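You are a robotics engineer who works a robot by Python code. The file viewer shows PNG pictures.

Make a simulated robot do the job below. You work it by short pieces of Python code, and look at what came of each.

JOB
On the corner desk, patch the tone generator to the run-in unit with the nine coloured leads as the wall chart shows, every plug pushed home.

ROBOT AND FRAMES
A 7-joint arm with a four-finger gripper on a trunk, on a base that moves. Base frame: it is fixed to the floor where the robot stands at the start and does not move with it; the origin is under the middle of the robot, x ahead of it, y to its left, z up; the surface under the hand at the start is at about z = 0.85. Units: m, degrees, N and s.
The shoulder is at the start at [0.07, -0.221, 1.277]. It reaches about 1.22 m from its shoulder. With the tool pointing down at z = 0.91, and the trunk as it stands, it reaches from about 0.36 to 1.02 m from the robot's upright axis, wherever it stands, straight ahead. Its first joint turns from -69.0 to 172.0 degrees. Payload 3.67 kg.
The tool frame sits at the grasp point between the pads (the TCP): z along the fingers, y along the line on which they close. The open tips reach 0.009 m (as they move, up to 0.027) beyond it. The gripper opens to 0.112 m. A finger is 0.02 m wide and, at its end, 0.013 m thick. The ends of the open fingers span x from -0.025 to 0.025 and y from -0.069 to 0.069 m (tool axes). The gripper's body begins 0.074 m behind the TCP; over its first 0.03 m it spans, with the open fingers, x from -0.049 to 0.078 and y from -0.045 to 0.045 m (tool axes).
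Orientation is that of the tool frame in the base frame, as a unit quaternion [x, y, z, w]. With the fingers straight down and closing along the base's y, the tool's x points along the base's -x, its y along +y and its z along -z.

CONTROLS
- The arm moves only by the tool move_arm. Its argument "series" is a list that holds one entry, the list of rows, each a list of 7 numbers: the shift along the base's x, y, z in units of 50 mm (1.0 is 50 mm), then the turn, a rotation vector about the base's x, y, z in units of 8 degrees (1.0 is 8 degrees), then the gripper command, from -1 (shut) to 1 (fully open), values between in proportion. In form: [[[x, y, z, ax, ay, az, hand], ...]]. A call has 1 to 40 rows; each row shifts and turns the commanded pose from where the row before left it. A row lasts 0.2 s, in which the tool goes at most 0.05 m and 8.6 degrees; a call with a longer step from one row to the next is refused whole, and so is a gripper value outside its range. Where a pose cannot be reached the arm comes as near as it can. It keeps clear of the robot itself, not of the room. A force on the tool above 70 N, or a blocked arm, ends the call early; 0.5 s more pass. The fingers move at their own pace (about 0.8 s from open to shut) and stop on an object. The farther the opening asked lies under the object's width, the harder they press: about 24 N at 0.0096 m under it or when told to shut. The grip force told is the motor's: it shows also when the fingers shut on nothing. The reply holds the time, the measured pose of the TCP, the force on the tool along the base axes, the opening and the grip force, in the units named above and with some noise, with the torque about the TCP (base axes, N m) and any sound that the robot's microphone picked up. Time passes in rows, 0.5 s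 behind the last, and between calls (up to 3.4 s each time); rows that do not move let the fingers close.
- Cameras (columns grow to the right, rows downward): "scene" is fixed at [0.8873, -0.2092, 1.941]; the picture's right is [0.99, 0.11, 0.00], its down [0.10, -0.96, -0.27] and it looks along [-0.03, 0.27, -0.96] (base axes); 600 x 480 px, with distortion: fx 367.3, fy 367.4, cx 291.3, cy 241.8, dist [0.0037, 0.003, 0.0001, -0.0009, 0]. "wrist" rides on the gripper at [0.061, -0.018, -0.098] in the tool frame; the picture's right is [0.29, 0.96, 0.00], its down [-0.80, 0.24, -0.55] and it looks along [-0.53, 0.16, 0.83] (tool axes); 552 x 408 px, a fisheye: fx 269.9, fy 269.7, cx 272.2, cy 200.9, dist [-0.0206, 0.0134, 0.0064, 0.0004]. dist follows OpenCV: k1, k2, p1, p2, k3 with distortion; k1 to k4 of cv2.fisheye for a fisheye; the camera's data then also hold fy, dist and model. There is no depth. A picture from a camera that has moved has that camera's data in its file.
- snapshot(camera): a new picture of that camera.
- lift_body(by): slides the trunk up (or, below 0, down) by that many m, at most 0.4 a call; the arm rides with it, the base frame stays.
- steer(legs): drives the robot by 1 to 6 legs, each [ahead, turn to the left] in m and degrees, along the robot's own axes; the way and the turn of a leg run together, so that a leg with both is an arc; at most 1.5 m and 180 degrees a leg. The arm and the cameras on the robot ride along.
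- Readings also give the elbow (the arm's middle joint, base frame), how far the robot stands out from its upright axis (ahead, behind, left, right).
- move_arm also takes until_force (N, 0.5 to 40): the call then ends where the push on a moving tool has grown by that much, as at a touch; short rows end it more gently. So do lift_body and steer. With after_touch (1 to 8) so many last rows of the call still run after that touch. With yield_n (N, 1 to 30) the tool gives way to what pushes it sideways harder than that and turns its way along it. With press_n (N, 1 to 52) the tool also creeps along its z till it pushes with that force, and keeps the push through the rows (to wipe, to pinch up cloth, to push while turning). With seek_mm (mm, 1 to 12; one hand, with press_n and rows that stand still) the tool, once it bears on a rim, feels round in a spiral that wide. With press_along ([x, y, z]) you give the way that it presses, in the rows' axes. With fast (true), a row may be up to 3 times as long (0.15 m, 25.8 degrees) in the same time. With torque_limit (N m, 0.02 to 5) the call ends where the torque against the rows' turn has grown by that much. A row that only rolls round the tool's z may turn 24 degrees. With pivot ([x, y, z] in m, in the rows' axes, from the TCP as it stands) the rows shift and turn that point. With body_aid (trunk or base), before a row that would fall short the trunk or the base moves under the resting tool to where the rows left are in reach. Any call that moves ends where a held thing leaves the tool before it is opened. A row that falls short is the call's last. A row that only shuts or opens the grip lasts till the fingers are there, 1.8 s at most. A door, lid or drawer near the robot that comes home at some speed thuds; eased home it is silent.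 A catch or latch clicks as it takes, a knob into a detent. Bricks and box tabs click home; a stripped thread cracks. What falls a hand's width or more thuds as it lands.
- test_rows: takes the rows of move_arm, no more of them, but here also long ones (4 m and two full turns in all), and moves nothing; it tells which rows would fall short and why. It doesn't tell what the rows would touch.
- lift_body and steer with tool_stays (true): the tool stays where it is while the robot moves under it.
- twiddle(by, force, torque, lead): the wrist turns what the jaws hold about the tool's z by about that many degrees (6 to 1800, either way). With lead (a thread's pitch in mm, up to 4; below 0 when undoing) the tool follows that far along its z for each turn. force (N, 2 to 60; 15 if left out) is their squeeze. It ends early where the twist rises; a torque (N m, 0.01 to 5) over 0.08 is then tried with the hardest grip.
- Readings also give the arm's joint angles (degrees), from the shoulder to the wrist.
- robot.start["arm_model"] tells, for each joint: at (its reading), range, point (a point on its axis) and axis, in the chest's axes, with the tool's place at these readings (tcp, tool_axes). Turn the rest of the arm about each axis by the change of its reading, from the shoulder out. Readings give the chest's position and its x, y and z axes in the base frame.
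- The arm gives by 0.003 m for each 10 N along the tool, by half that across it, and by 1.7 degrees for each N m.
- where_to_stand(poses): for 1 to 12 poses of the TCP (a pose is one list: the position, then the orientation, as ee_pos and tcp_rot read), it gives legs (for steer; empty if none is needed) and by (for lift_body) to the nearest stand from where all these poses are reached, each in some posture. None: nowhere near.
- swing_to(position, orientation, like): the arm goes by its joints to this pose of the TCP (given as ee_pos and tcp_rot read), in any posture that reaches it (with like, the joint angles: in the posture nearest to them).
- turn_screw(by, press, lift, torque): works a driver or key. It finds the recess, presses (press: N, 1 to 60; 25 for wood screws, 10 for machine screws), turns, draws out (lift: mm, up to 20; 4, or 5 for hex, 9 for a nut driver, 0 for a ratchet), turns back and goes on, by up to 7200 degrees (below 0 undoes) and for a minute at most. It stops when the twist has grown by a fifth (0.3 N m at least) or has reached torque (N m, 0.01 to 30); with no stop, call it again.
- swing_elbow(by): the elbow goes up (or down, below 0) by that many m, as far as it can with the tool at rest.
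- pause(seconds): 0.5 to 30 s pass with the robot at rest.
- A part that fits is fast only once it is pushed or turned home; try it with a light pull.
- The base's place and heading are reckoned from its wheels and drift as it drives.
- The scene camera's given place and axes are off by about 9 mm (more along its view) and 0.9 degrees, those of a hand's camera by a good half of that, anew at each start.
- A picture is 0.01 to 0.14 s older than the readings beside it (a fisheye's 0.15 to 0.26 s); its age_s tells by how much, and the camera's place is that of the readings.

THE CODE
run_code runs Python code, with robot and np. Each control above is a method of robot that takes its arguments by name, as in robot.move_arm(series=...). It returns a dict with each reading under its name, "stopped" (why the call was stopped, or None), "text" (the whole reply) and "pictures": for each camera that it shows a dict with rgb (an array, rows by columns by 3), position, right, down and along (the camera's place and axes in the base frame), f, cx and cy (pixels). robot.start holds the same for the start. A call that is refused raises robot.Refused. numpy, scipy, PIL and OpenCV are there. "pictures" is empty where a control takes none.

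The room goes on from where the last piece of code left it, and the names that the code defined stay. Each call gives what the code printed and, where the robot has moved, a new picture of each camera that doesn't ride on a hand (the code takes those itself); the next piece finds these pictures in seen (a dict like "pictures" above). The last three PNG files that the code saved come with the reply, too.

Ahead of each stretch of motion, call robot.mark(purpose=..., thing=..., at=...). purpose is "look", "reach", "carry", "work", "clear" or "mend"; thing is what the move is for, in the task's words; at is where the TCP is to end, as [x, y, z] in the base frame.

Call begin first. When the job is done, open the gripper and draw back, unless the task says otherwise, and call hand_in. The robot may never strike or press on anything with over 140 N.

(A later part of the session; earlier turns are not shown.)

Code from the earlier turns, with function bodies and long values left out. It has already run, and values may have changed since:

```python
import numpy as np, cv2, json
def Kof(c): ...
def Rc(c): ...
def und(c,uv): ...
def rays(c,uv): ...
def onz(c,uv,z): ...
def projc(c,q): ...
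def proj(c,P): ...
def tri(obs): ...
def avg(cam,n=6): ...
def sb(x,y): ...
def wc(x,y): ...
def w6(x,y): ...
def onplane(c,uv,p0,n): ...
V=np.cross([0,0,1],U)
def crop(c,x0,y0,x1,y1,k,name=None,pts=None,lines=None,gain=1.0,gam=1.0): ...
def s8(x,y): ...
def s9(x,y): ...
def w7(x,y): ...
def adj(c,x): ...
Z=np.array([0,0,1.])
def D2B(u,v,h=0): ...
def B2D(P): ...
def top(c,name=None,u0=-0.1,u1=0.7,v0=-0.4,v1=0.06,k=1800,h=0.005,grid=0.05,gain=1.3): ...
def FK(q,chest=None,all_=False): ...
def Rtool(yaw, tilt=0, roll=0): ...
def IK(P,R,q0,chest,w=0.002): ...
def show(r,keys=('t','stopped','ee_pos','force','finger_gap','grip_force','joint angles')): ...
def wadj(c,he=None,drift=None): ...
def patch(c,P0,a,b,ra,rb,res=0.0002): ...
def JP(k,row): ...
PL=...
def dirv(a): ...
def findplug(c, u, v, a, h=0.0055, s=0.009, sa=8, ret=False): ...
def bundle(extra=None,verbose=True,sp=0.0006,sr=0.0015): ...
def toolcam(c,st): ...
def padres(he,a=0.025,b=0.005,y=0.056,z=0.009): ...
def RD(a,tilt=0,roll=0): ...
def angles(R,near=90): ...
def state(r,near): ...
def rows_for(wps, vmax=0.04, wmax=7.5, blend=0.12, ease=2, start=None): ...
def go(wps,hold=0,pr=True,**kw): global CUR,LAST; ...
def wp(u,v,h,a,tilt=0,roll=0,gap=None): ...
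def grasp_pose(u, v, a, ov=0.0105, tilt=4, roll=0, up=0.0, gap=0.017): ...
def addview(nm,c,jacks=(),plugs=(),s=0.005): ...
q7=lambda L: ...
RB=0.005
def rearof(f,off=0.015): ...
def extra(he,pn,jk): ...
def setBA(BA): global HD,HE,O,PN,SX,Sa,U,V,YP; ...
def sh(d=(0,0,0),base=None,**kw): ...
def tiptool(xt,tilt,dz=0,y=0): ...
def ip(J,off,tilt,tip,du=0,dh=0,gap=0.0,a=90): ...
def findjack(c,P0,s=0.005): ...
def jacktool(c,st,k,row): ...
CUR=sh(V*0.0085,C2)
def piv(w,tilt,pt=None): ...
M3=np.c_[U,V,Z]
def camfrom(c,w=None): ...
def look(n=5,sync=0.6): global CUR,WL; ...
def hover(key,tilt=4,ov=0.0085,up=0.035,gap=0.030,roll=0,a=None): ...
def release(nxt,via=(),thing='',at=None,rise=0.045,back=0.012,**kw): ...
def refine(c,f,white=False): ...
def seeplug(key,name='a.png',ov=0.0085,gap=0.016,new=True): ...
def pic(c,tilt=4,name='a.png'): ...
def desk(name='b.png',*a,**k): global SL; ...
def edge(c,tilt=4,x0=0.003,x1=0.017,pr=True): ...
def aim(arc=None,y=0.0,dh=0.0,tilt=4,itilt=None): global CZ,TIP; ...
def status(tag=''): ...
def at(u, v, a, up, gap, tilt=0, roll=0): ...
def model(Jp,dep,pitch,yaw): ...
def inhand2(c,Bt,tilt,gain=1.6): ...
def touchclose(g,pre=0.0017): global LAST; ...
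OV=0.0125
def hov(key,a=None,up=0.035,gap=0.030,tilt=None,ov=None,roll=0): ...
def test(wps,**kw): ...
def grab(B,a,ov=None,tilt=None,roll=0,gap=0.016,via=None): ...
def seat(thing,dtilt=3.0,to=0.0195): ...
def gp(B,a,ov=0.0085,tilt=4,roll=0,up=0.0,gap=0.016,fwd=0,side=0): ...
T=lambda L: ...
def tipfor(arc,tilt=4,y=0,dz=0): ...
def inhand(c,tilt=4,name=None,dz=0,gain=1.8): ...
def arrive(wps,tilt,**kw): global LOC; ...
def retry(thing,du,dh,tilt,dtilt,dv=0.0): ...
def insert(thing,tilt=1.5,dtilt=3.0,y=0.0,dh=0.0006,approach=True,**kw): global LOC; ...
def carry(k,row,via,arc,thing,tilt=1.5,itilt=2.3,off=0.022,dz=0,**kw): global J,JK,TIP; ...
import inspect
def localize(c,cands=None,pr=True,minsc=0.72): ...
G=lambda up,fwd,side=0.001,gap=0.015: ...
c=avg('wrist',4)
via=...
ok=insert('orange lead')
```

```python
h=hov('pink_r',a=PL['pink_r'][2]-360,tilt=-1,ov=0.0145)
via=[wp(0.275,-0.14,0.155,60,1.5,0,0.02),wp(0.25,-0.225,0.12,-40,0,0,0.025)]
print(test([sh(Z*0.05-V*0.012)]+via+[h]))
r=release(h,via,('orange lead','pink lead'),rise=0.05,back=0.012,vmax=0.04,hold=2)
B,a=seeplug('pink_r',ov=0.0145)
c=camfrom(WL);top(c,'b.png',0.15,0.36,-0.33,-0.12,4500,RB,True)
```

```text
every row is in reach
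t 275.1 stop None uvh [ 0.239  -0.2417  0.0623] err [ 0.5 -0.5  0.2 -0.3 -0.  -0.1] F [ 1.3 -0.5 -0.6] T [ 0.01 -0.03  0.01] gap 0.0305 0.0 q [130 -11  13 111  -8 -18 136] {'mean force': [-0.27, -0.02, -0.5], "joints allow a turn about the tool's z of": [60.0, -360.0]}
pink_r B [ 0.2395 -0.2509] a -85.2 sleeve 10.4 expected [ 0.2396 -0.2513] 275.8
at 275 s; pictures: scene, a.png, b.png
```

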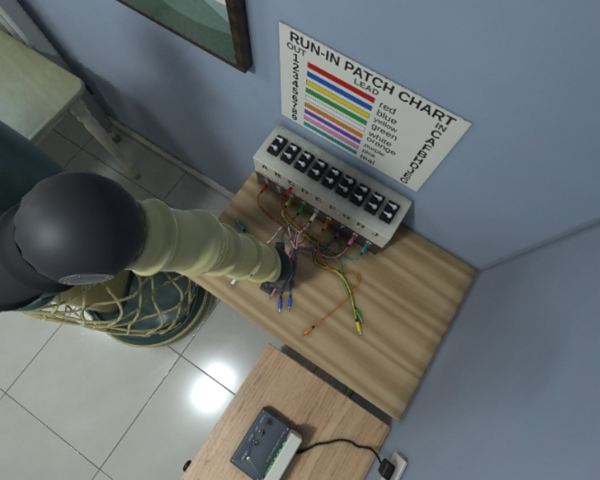

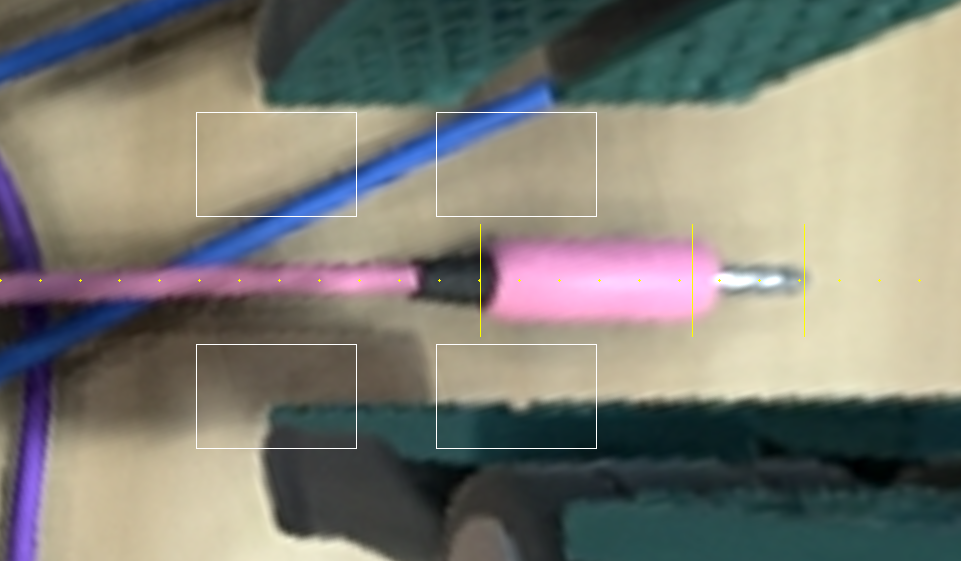

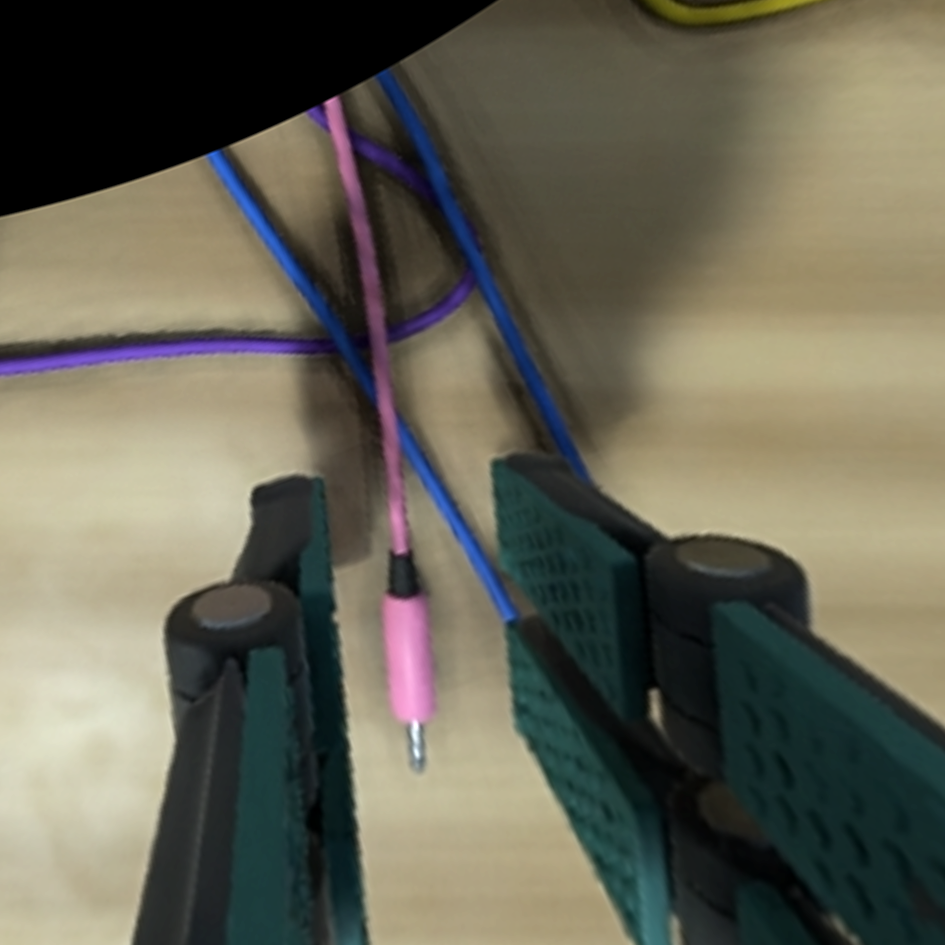

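```python
def slidein(B,a,ov,tilt,fwd,side=0.0,gap=0.015,up=0.003,box=None):
    G=lambda up,fwd,side=side:gp(B,a,ov,tilt,0,up,gap,fwd=fwd,side=side)
    r=go([G(0.018,fwd-0.002),G(up+0.0002,fwd)],vmax=0.014,ease=1,until_force=4,hold=0,pr=False)
    if r['stopped']: print('landed',r['force'],r['ee_pos']);return None
    CUR[:3]=r['ee_pos']
    r=go([G(up,-0.0005,0.0)],vmax=0.007,ease=1,hold=2)
    c=camfrom(look());u,v=B;top(c,'b.png',u-0.09,u+0.09,v-0.09,v+0.09,4500,RB,True);inhand(WL,tilt,name='c.png',gain=1.3)
    return G
B=B+dirv(a)@M3[:,:2]*0.0008
robot.mark(purpose='reach',thing='pink lead',at=gp(B,a,0.0145,-1)[:3].tolist())
G=slidein(B,a,0.0145,-1,0.046,side=-0.001)
```

```text
t 280.1 stop None uvh [ 0.2386 -0.2413  0.0302] err [-0.1 -0.2  0.1 -0.3 -0.1 -0.2] F [-0.8 -0.3  0. ] T [ 0.01 -0.02  0.02] gap 0.0153 0.0 q [127 -12  12 110  -6 -15 135] {'mean force': [0.0, -0.03, 0.09], "joints allow a turn about the tool's z of": [60.0, -360.0]}
at 280 s; pictures: scene, b.png, c.png
```

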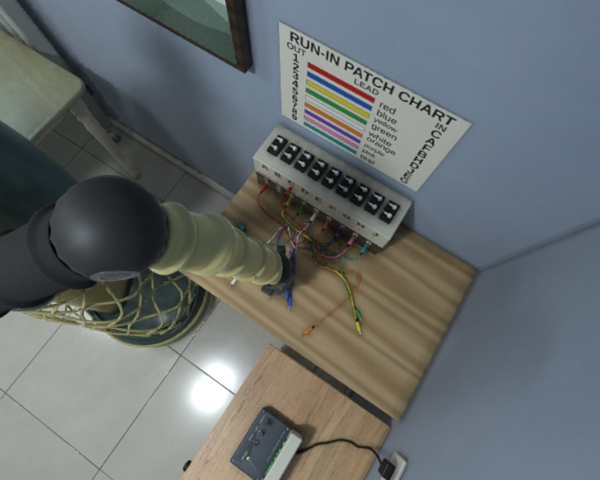

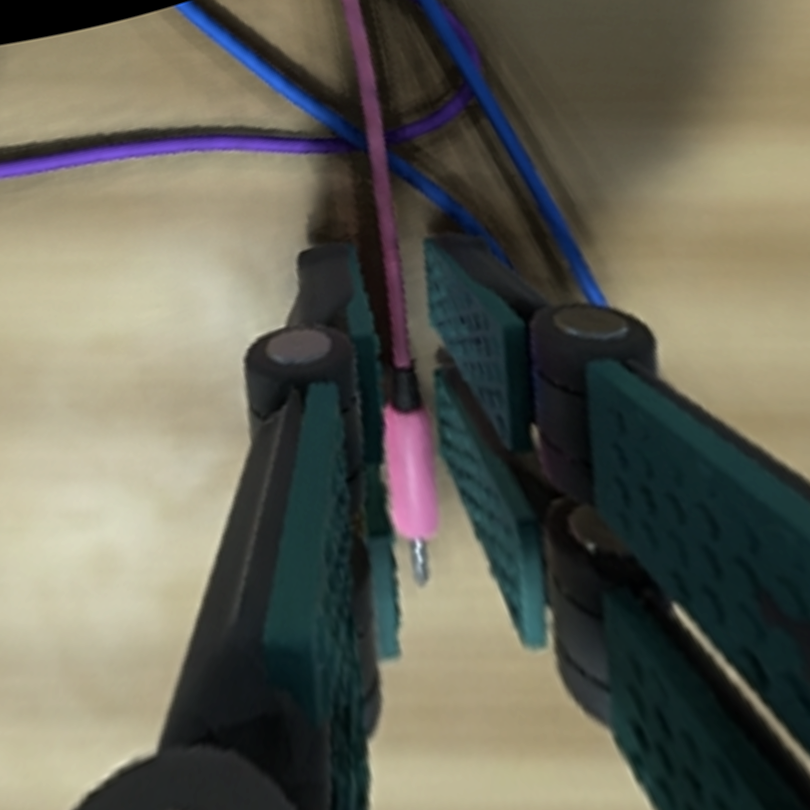

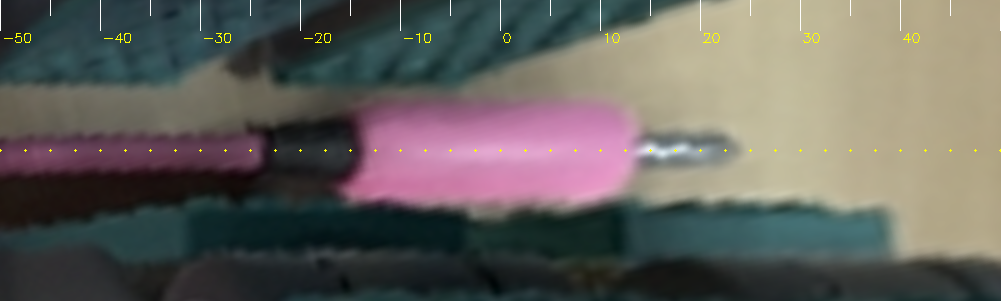

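```python
ok=touchclose(G(0,-0.0003,0));c=avg('wrist',4);inhand(c,-1,name='c.png',gain=1.3);print(ok)
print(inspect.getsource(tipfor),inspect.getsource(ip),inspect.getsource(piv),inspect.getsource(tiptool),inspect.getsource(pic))
desk('b.png',0.1,0.6,-0.38,0.05,2200)
```

```text
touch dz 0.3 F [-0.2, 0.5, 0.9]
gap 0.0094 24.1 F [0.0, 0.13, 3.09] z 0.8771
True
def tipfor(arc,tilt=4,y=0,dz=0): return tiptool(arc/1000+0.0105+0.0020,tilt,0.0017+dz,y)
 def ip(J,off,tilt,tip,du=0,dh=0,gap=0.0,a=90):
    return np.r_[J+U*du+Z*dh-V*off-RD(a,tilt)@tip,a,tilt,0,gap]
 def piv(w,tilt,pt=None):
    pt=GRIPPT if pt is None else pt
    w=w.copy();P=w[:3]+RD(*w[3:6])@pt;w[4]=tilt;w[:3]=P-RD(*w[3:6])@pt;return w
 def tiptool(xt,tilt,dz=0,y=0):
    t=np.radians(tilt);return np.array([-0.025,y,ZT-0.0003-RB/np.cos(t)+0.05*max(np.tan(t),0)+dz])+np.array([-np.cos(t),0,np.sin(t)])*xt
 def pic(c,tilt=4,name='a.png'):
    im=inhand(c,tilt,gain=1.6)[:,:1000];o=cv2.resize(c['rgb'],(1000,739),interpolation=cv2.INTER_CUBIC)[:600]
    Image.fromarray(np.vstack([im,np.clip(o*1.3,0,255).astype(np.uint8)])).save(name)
at 282 s; pictures: scene, c.png, b.png
```

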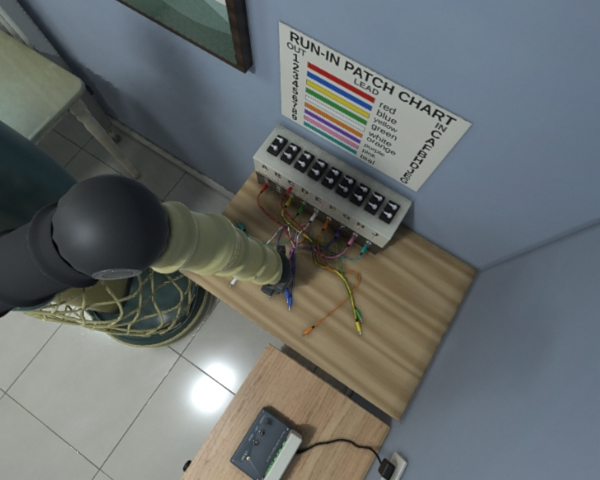

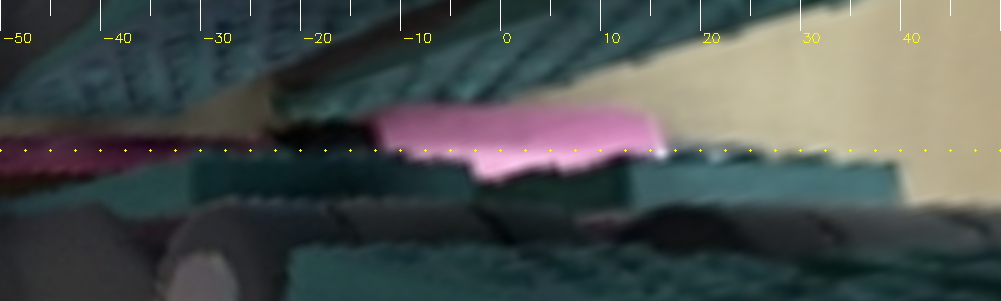

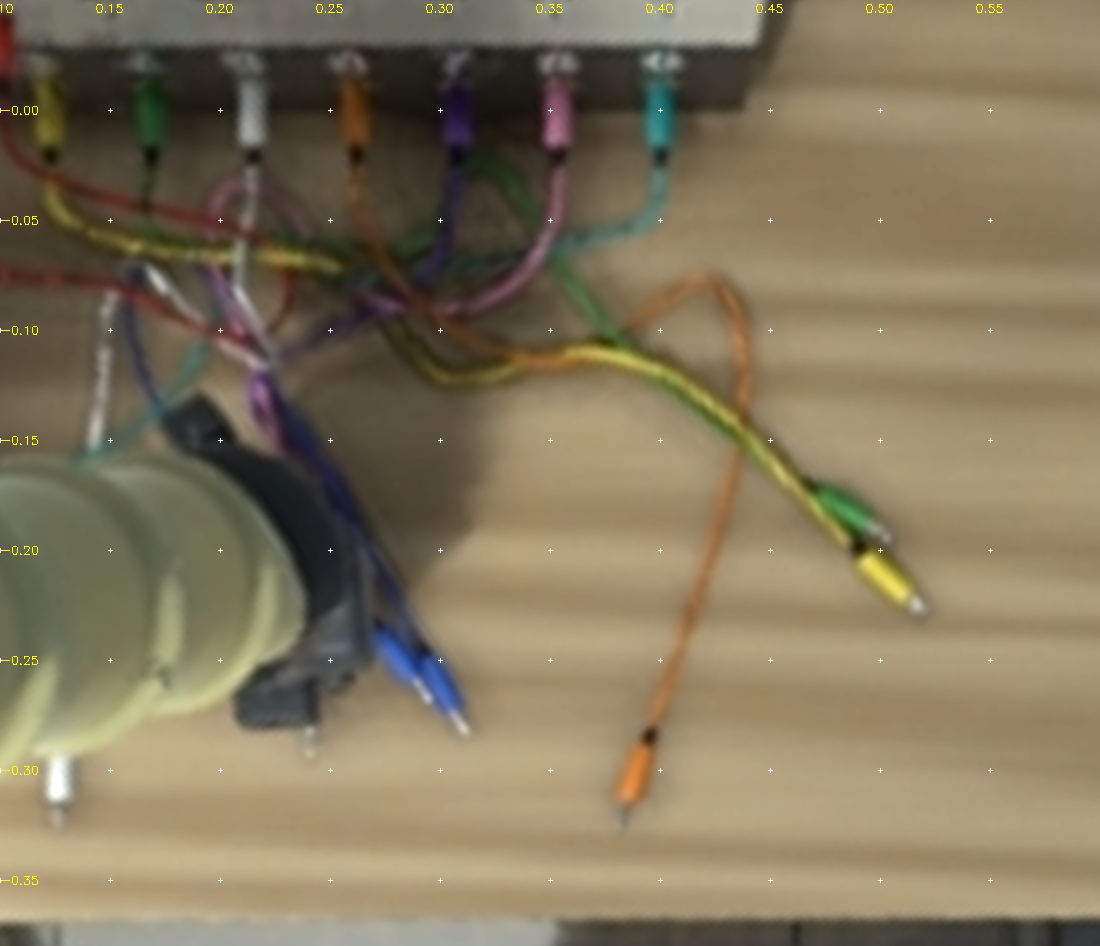

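```python
GRIPPT=tiptool(-0.008,-1)
via=[wp(0.25,-0.225,0.115,-55,-1),wp(0.262,-0.175,0.16,20,-1),wp(0.226,-0.118,0.162,85,-0.7)]
print(test([sh(Z*0.028)]+via))
r=carry(5,1,via,16.3,'pink lead',tilt=-1,itilt=-0.7)
desk('b.png',0.1,0.6,-0.38,0.05,2200)
```

```text
every row is in reach
t 288.6 stop None uvh [ 0.2201 -0.0748  0.146 ] err [ 0.1  0.7  0.3 -0.3  0.3 -0.3] F [-0.3  0.3  0.1] T [0.   0.04 0.  ] gap 0.0094 24.0 q [118   3  47  95 -58 -52   7] {'mean force': [-0.11, 0.24, 0.07], "joints allow a turn about the tool's z of": [160.0, -180.0]}
jacks [(2, 0, 0.79), (1, 1, 0.93), (2, 1, 0.94), (5, 1, 0.86), (7, 1, 0.93), (8, 1, 0.92), (9, 1, 0.91)] res [ 0.2  0.  -0.2 -0.  -0.  -0.1  0.  -0.   0.1  0.1 -0.   0.  -0.1 -0. ] x [ 0.0013  0.001   0.0006  0.0001 -0.     -0.0008]
offset uvh [ 0.3494 20.3385 -0.1815] [89.6 -0.5 -0.3]
at 289 s; pictures: scene, a.png, b.png
```

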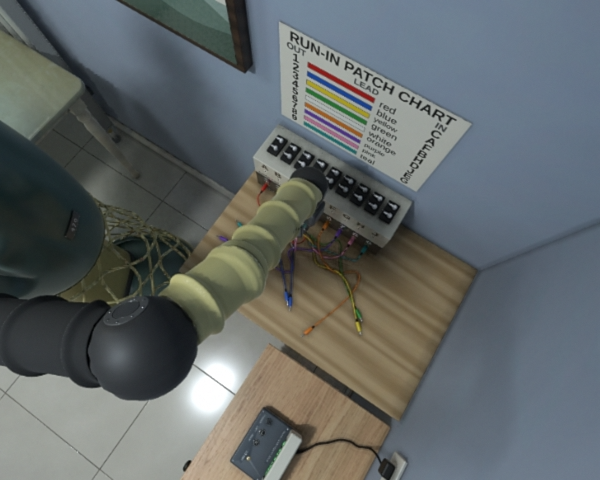

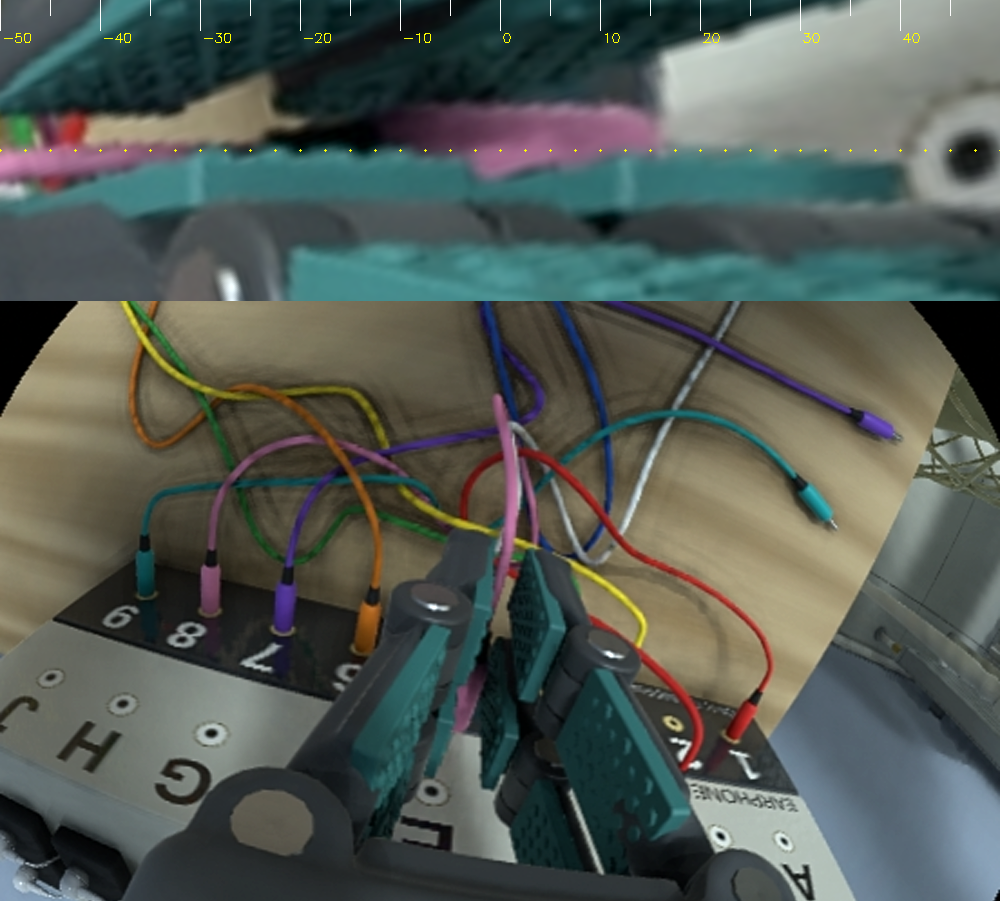

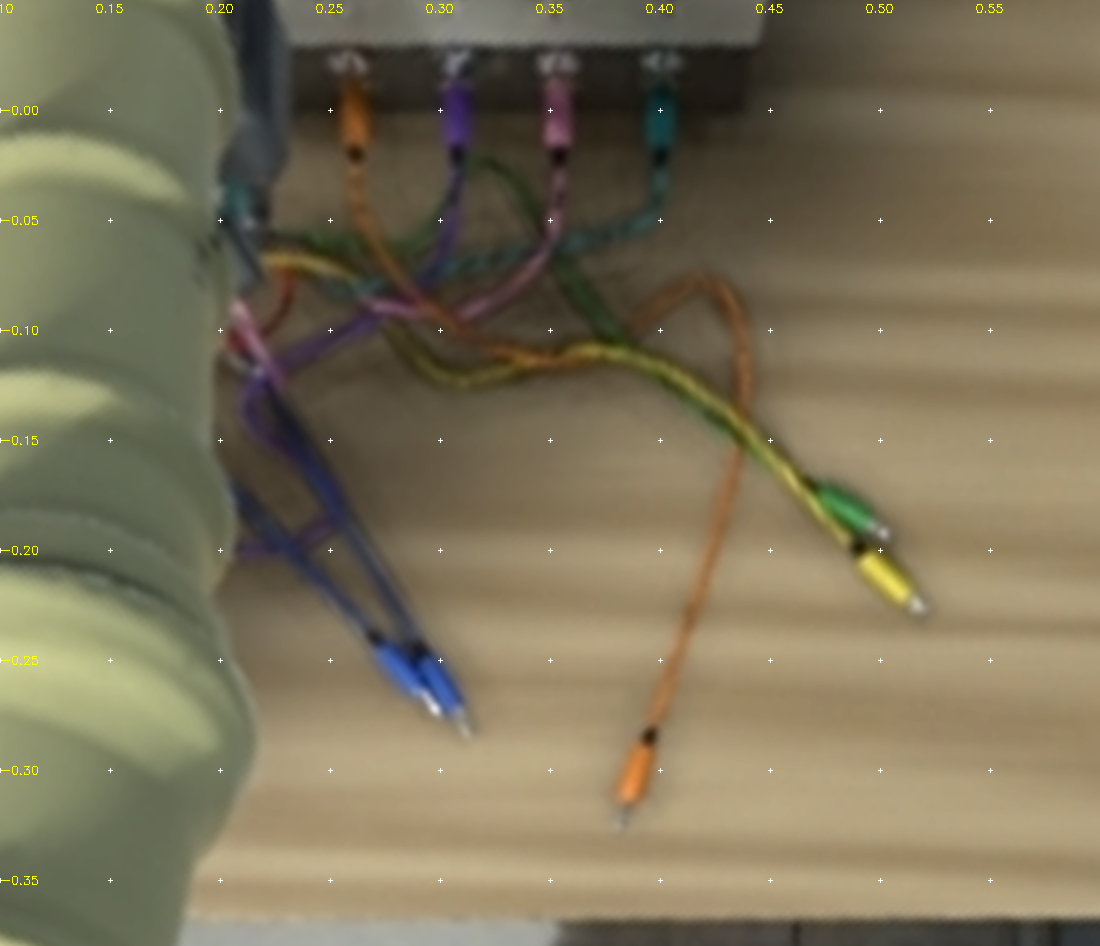

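```python
aim(16.3,y=-0.0002,tilt=-1,dh=0.0007);ok=insert('pink lead',tilt=-1,dtilt=0.6,dh=0.0008,to=0.0185);print(ok)
```

```text
second look [-0.6  6.3  0.4] 6
in 6mm F [-3.5 -3.3  1. ] 0.0094
push F [ -2.8 -10.5   1.2] T [-0.18  0.07  0.09] heard snap gap 0.0094
pushed tip-jack [ 0.1 15.1  0.4] 7
pull F [-0.   3.5 -2.2] heard None
pulled tip-jack [ 0.  15.2  0.5] 7
True
at 294 s; pictures: scene, c.png, b.png
```

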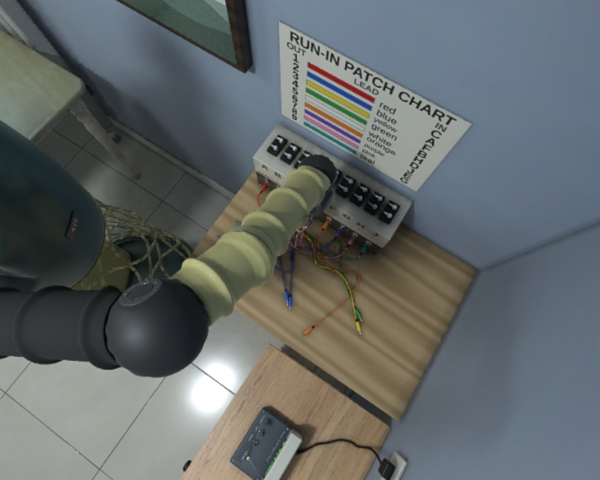

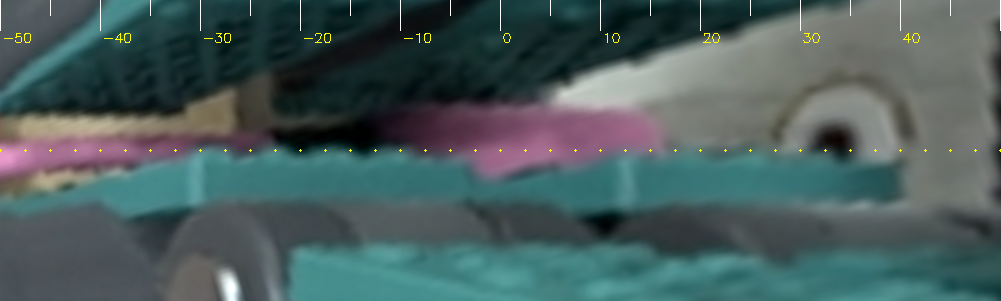

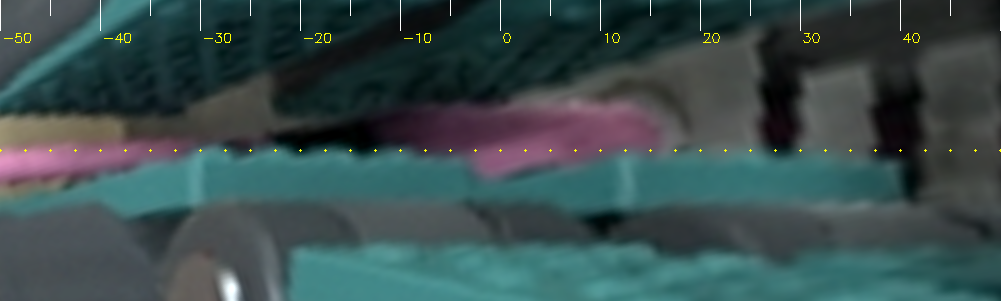

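```python
for k,g in(('blue_r',(0.299,-0.261,299)),('blue_l',(0.282,-0.253,312))):
    f=findplug(SL,*g,s=0.003);print(k,np.round(f,4))
PL['blue_r']=(0.2985,-0.2615,299.);PL['blue_l']=(0.282,-0.253,312.)
Br=rearof(PL['blue_r'],0.0133)
h=gp(Br,-61,OV,-2,0,0.04,0.03,fwd=-0.035)
via=[wp(0.235,-0.125,0.18,70,-1,0,0.02),wp(0.265,-0.2,0.14,-30,-1,0,0.025)]
print(test([sh(Z*0.022-V*0.015)]+via+[h]))
r=release(h,via,('pink lead','blue lead'),rise=0.022,back=0.015,vmax=0.04,hold=2)
c=camfrom(look());top(c,'b.png',0.19,0.36,-0.31,-0.13,5500,RB,True)
```

```text
blue_r [  0.2905  -0.2565 335.2694   0.8906]
blue_l [  0.2905  -0.2565 335.2733   0.8905]
every row is in reach
t 300.5 stop None uvh [ 0.2696 -0.2095  0.0683] err [ 0.2 -0.5  0.7 -0.1 -0.  -0.2] F [ 0.4  0.8 -1. ] T [0.01 0.   0.01] gap 0.0295 0.1 q [127  -7  16 105 -18 -23 120] {'mean force': [0.16, 0.09, -0.04], "joints allow a turn about the tool's z of": [80.0, -330.0]}
at 301 s; pictures: scene, b.png
```

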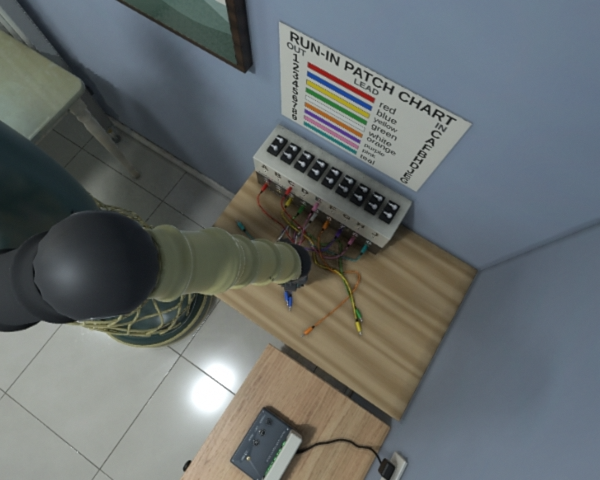

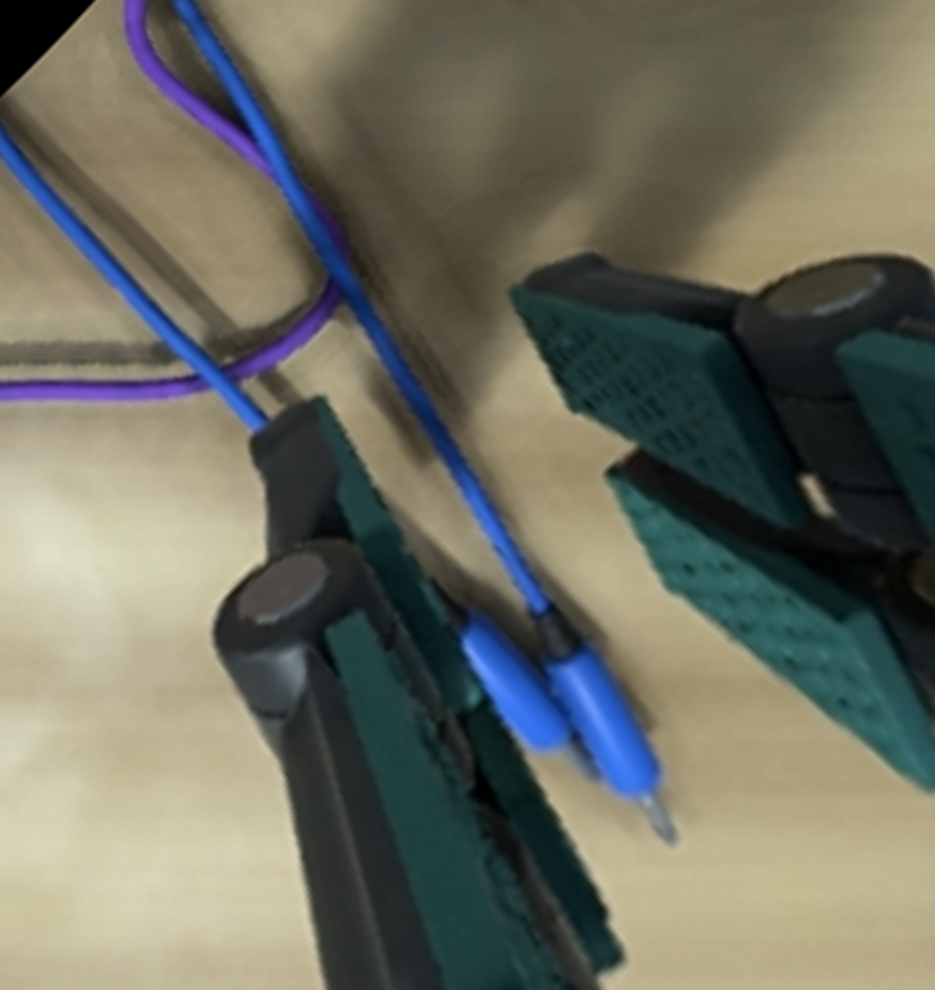

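```python
PL['blue_r']=(0.3,-0.2616,-61.2)
try:
    f=findplug(camfrom(WL),0.3005,-0.2622,-61.2,h=RB,s=0.001);print(np.round(f,4))
    print(refine(camfrom(WL),(0.3,-0.2616,-61.2),False))
except Exception as e: print(e)
B=np.array([0.2926,-0.2484]);a=-61.2;ov=0.012
G=lambda up,fwd,side=0,gap=0.016,tilt=1.5:gp(B,a,ov,tilt,0,up,gap,fwd=fwd,side=side)
robot.mark(purpose='reach',thing='blue lead',at=G(0,0)[:3].tolist())
r=go([G(0.02,-0.055,-0.0008,0.008,-7),G(0.003,-0.057,-0.0008,0.008,-7)],vmax=0.012,ease=1,until_force=4,hold=0)
if not r['stopped']:
    CUR[:3]=r['ee_pos']
    r=go([G(0.0027,-0.051,0,0.026,-6),G(0.0027,-0.018,0,0.026,-1),G(0.003,-0.0003)],vmax=0.008,ease=1,hold=2)
c=camfrom(look());top(c,'b.png',0.19,0.36,-0.31,-0.13,5000,RB,True);inhand(WL,1.5,name='c.png',gain=1.3)
```

```text
[  0.2923  -0.2592 -24.4662   0.8609]
(array([ 0.2902, -0.2485]), np.float64(-56.403601913395505), np.float64(11.59999999999993))
t 302.6 stop None uvh [ 0.2589 -0.1912  0.031 ] err [-0.7 -1.2 -1.5  0.1 -0.1 -0.2] F [-0.3  0.3 -0.4] T [-0.02 -0.01  0.01] gap 0.0093 0.0 q [123  -5  18 103 -17 -20 118] {"joints allow a turn about the tool's z of": [100.0, -330.0]}
t 305.2 stop None uvh [ 0.2873 -0.2375  0.0318] err [ 1.4 -1.3  1.5  0.1 -0.1 -0.1] F [-0.4  0.4  0.1] T [0.03 0.   0.  ] gap 0.0162 0.2 q [124  -9  12 104 -18 -22 120] {'mean force': [0.16, 0.07, -0.12], "joints allow a turn about the tool's z of": [80.0, -330.0]}
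at 305 s; pictures: scene, b.png, c.png
```

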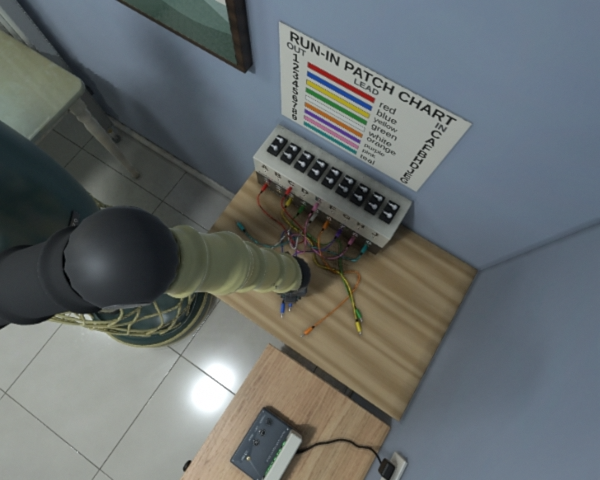

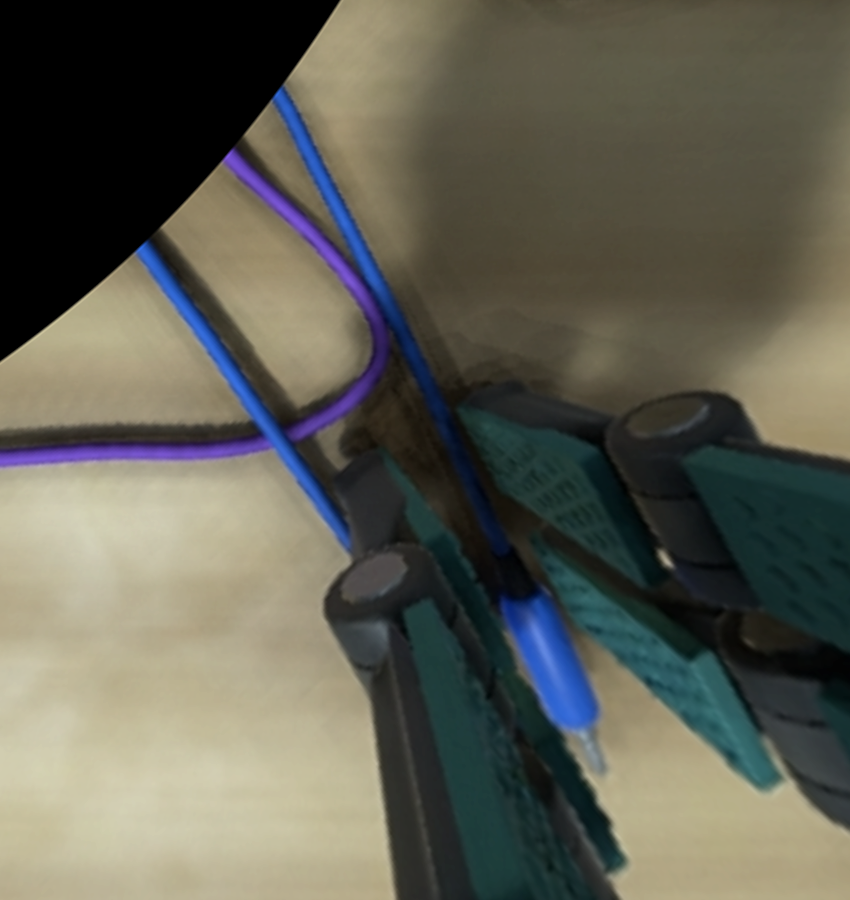

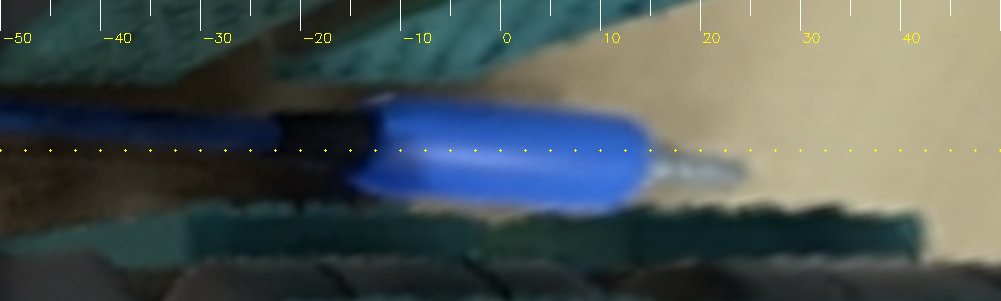

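```python
a=-65.3;B=np.array([0.2948,-0.2487])+dirv(a)@M3[:,:2]*0.0007
r=go([G(0.003,0)],vmax=0.004,ease=0,pr=False);CUR[:3]=r['ee_pos']
ok=touchclose(G(0,0));c=avg('wrist',4);inhand(c,1.5,name='c.png',gain=1.6);print(ok)
desk('b.png',-0.04,0.46,-0.38,0.05,2200)
```

```text
touch dz 0.2 F [0.1, -0.4, 0.2]
gap 0.0102 23.5 F [-0.39, 0.71, 3.5] z 0.8765
True
at 308 s; pictures: scene, c.png, b.png
```

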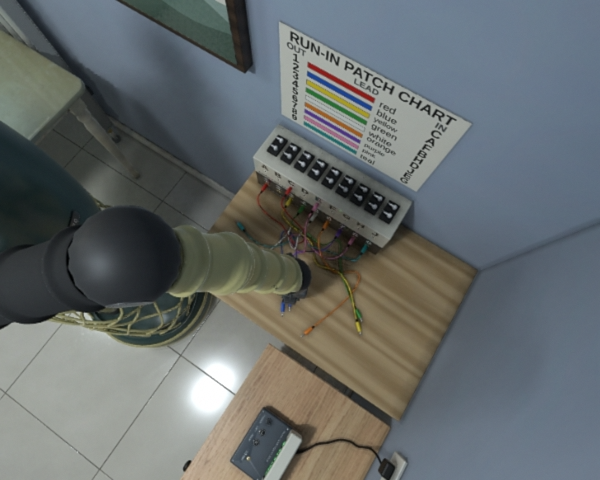

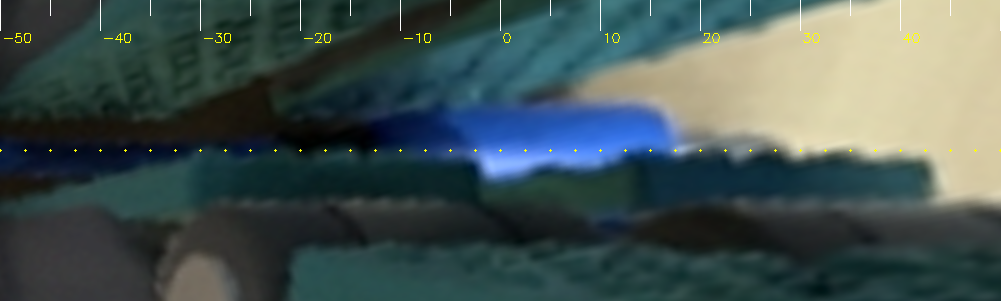

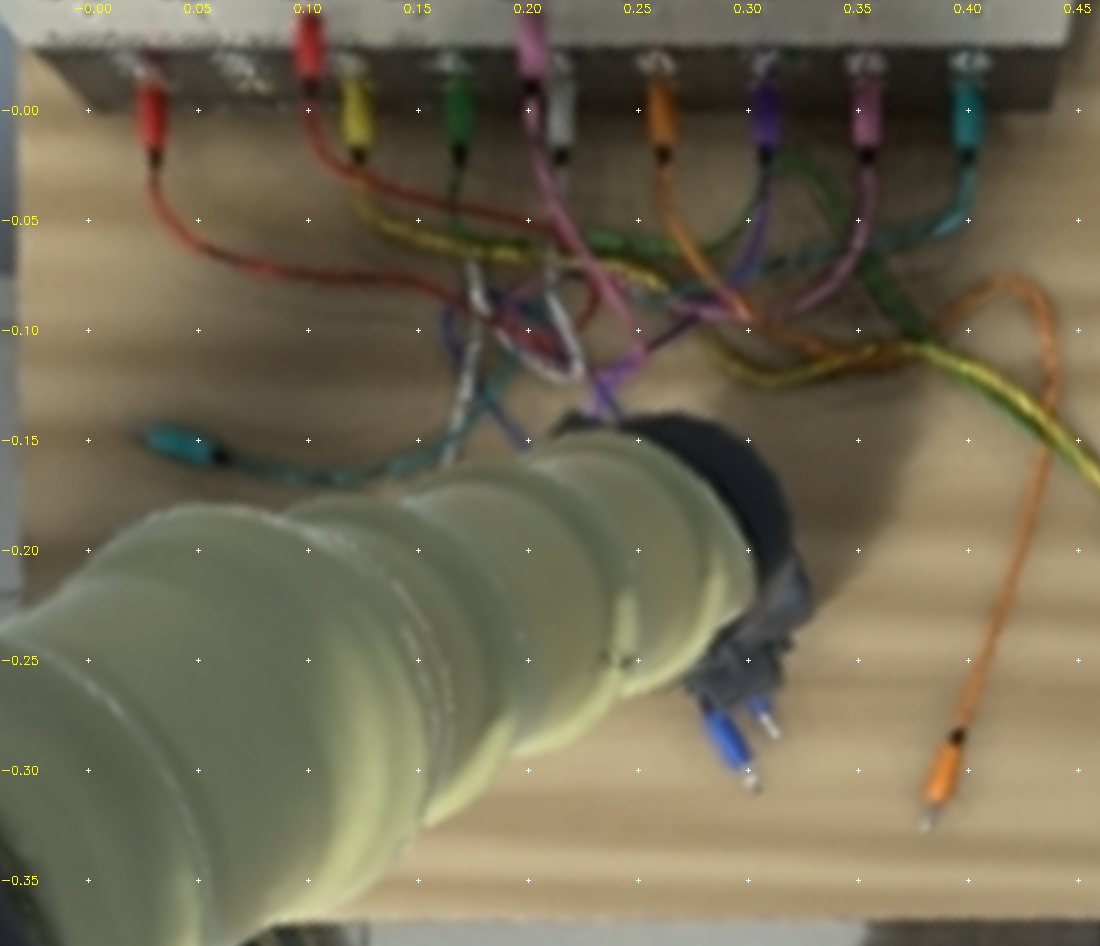

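```python
GRIPPT=tiptool(-0.006,1.5)
via=[wp(0.275,-0.225,0.11,-40,1.5),wp(0.19,-0.185,0.135,25,1.5),wp(0.10,-0.125,0.13,85,2.3),wp(0.084,-0.088,0.105,90,2.5)]
print(test([sh(Z*0.028)]+via+[wp(0.085,-0.04,0.061,90,5)]))
r=carry(2,0,via,17.6,'blue lead',itilt=2.8)
desk('b.png',-0.04,0.56,-0.38,0.05,1900)
```

```text
every row is in reach
t 314.3 stop None uvh [ 0.0848 -0.0767  0.0595] err [-0.2  1.6 -0.7 -0.   0.1 -0.1] F [0.  0.1 0.3] T [-0.04 -0.02 -0.01] gap 0.0098 23.6 q [118  -7  43 105 -65 -35  26] {'mean force': [0.2, -0.16, -0.54], "joints allow a turn about the tool's z of": [90.0, -200.0]}
jacks [(2, 0, 0.79)] res [-0. -0.] x [-0.0001 -0.0002  0.      0.0001 -0.      0.    ]
offset uvh [-0.7484 18.9904  1.2696] [89.9  2.9 -0.1]
at 314 s; pictures: scene, a.png, b.png
```

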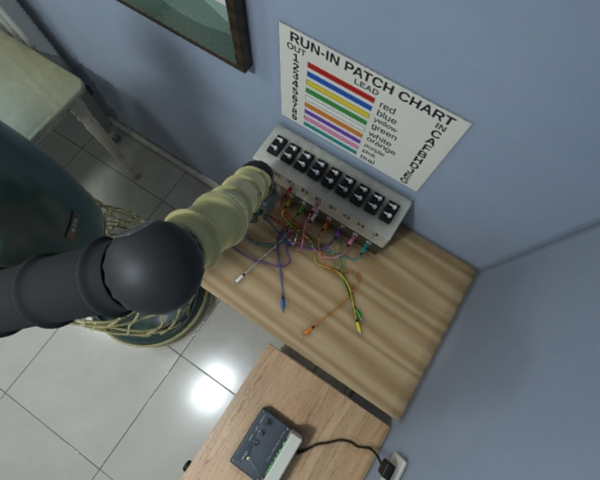

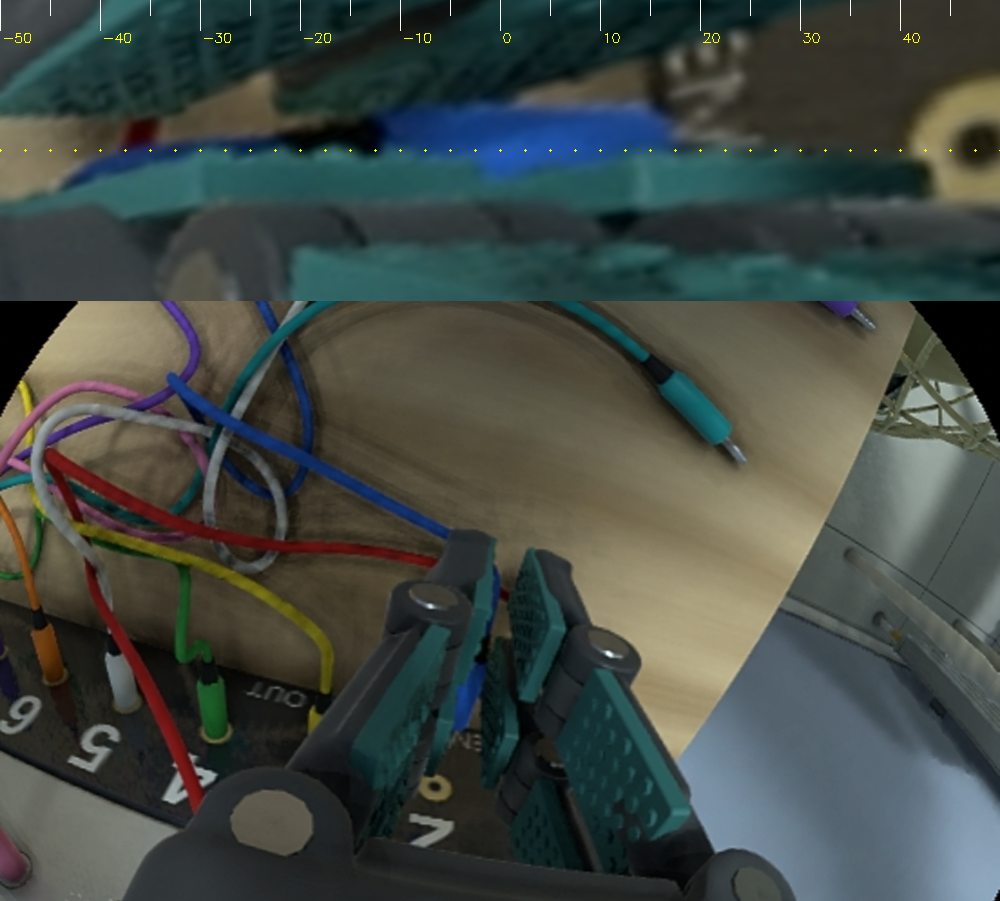

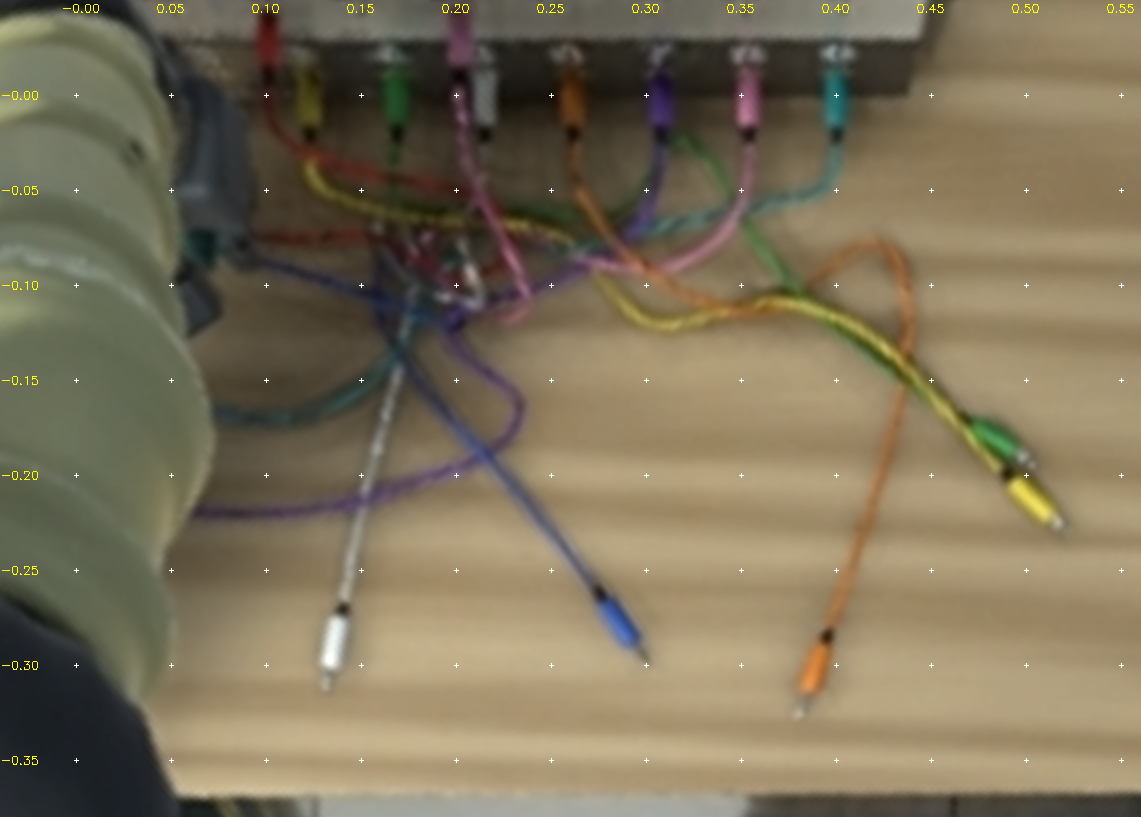

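```python
aim(17.6,y=-0.0002,tilt=1.5,dh=0.0004);ok=insert('blue lead',dtilt=3.6,to=0.018);print(ok)
```

```text
in 6mm F [ 1.4 -2.1 -2.6] 0.0098
push F [ 0.1 -7.8 -1.5] T [-0.27 -0.02  0.01] heard snap gap 0.0098
pushed tip-jack [-0.2 14.3  2.2] 1
pull F [ 0.5  5.5 -2.5] heard None
pulled tip-jack [-0.4 14.3  3.4] 1
True
at 320 s; pictures: scene, c.png, b.png
```

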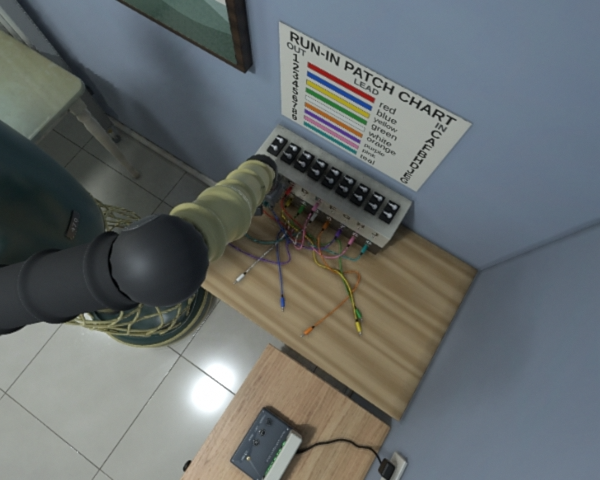

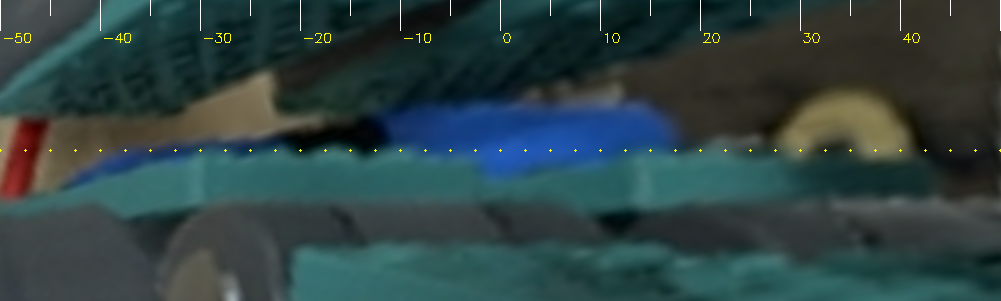

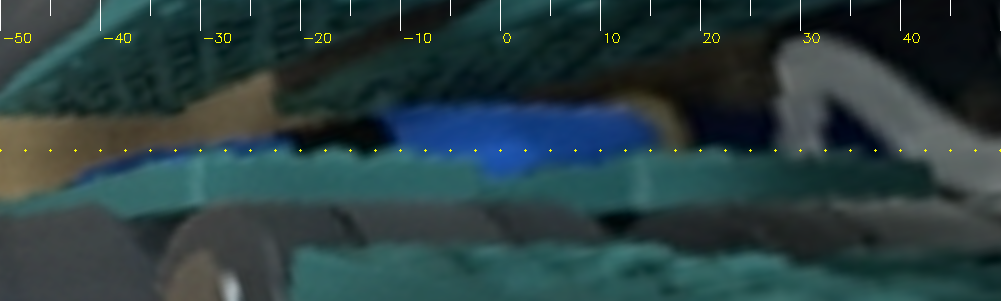

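```python
c=camfrom(look());top(c,'a.png',-0.03,0.27,-0.24,0.0,3500,RB,True)
f=findplug(c,0.04,-0.153,163,h=RB,s=0.009);print(np.round(f,4))
```

```text
[  0.0316  -0.1564 174.5098   0.5854]
at 320 s; pictures: a.png
```

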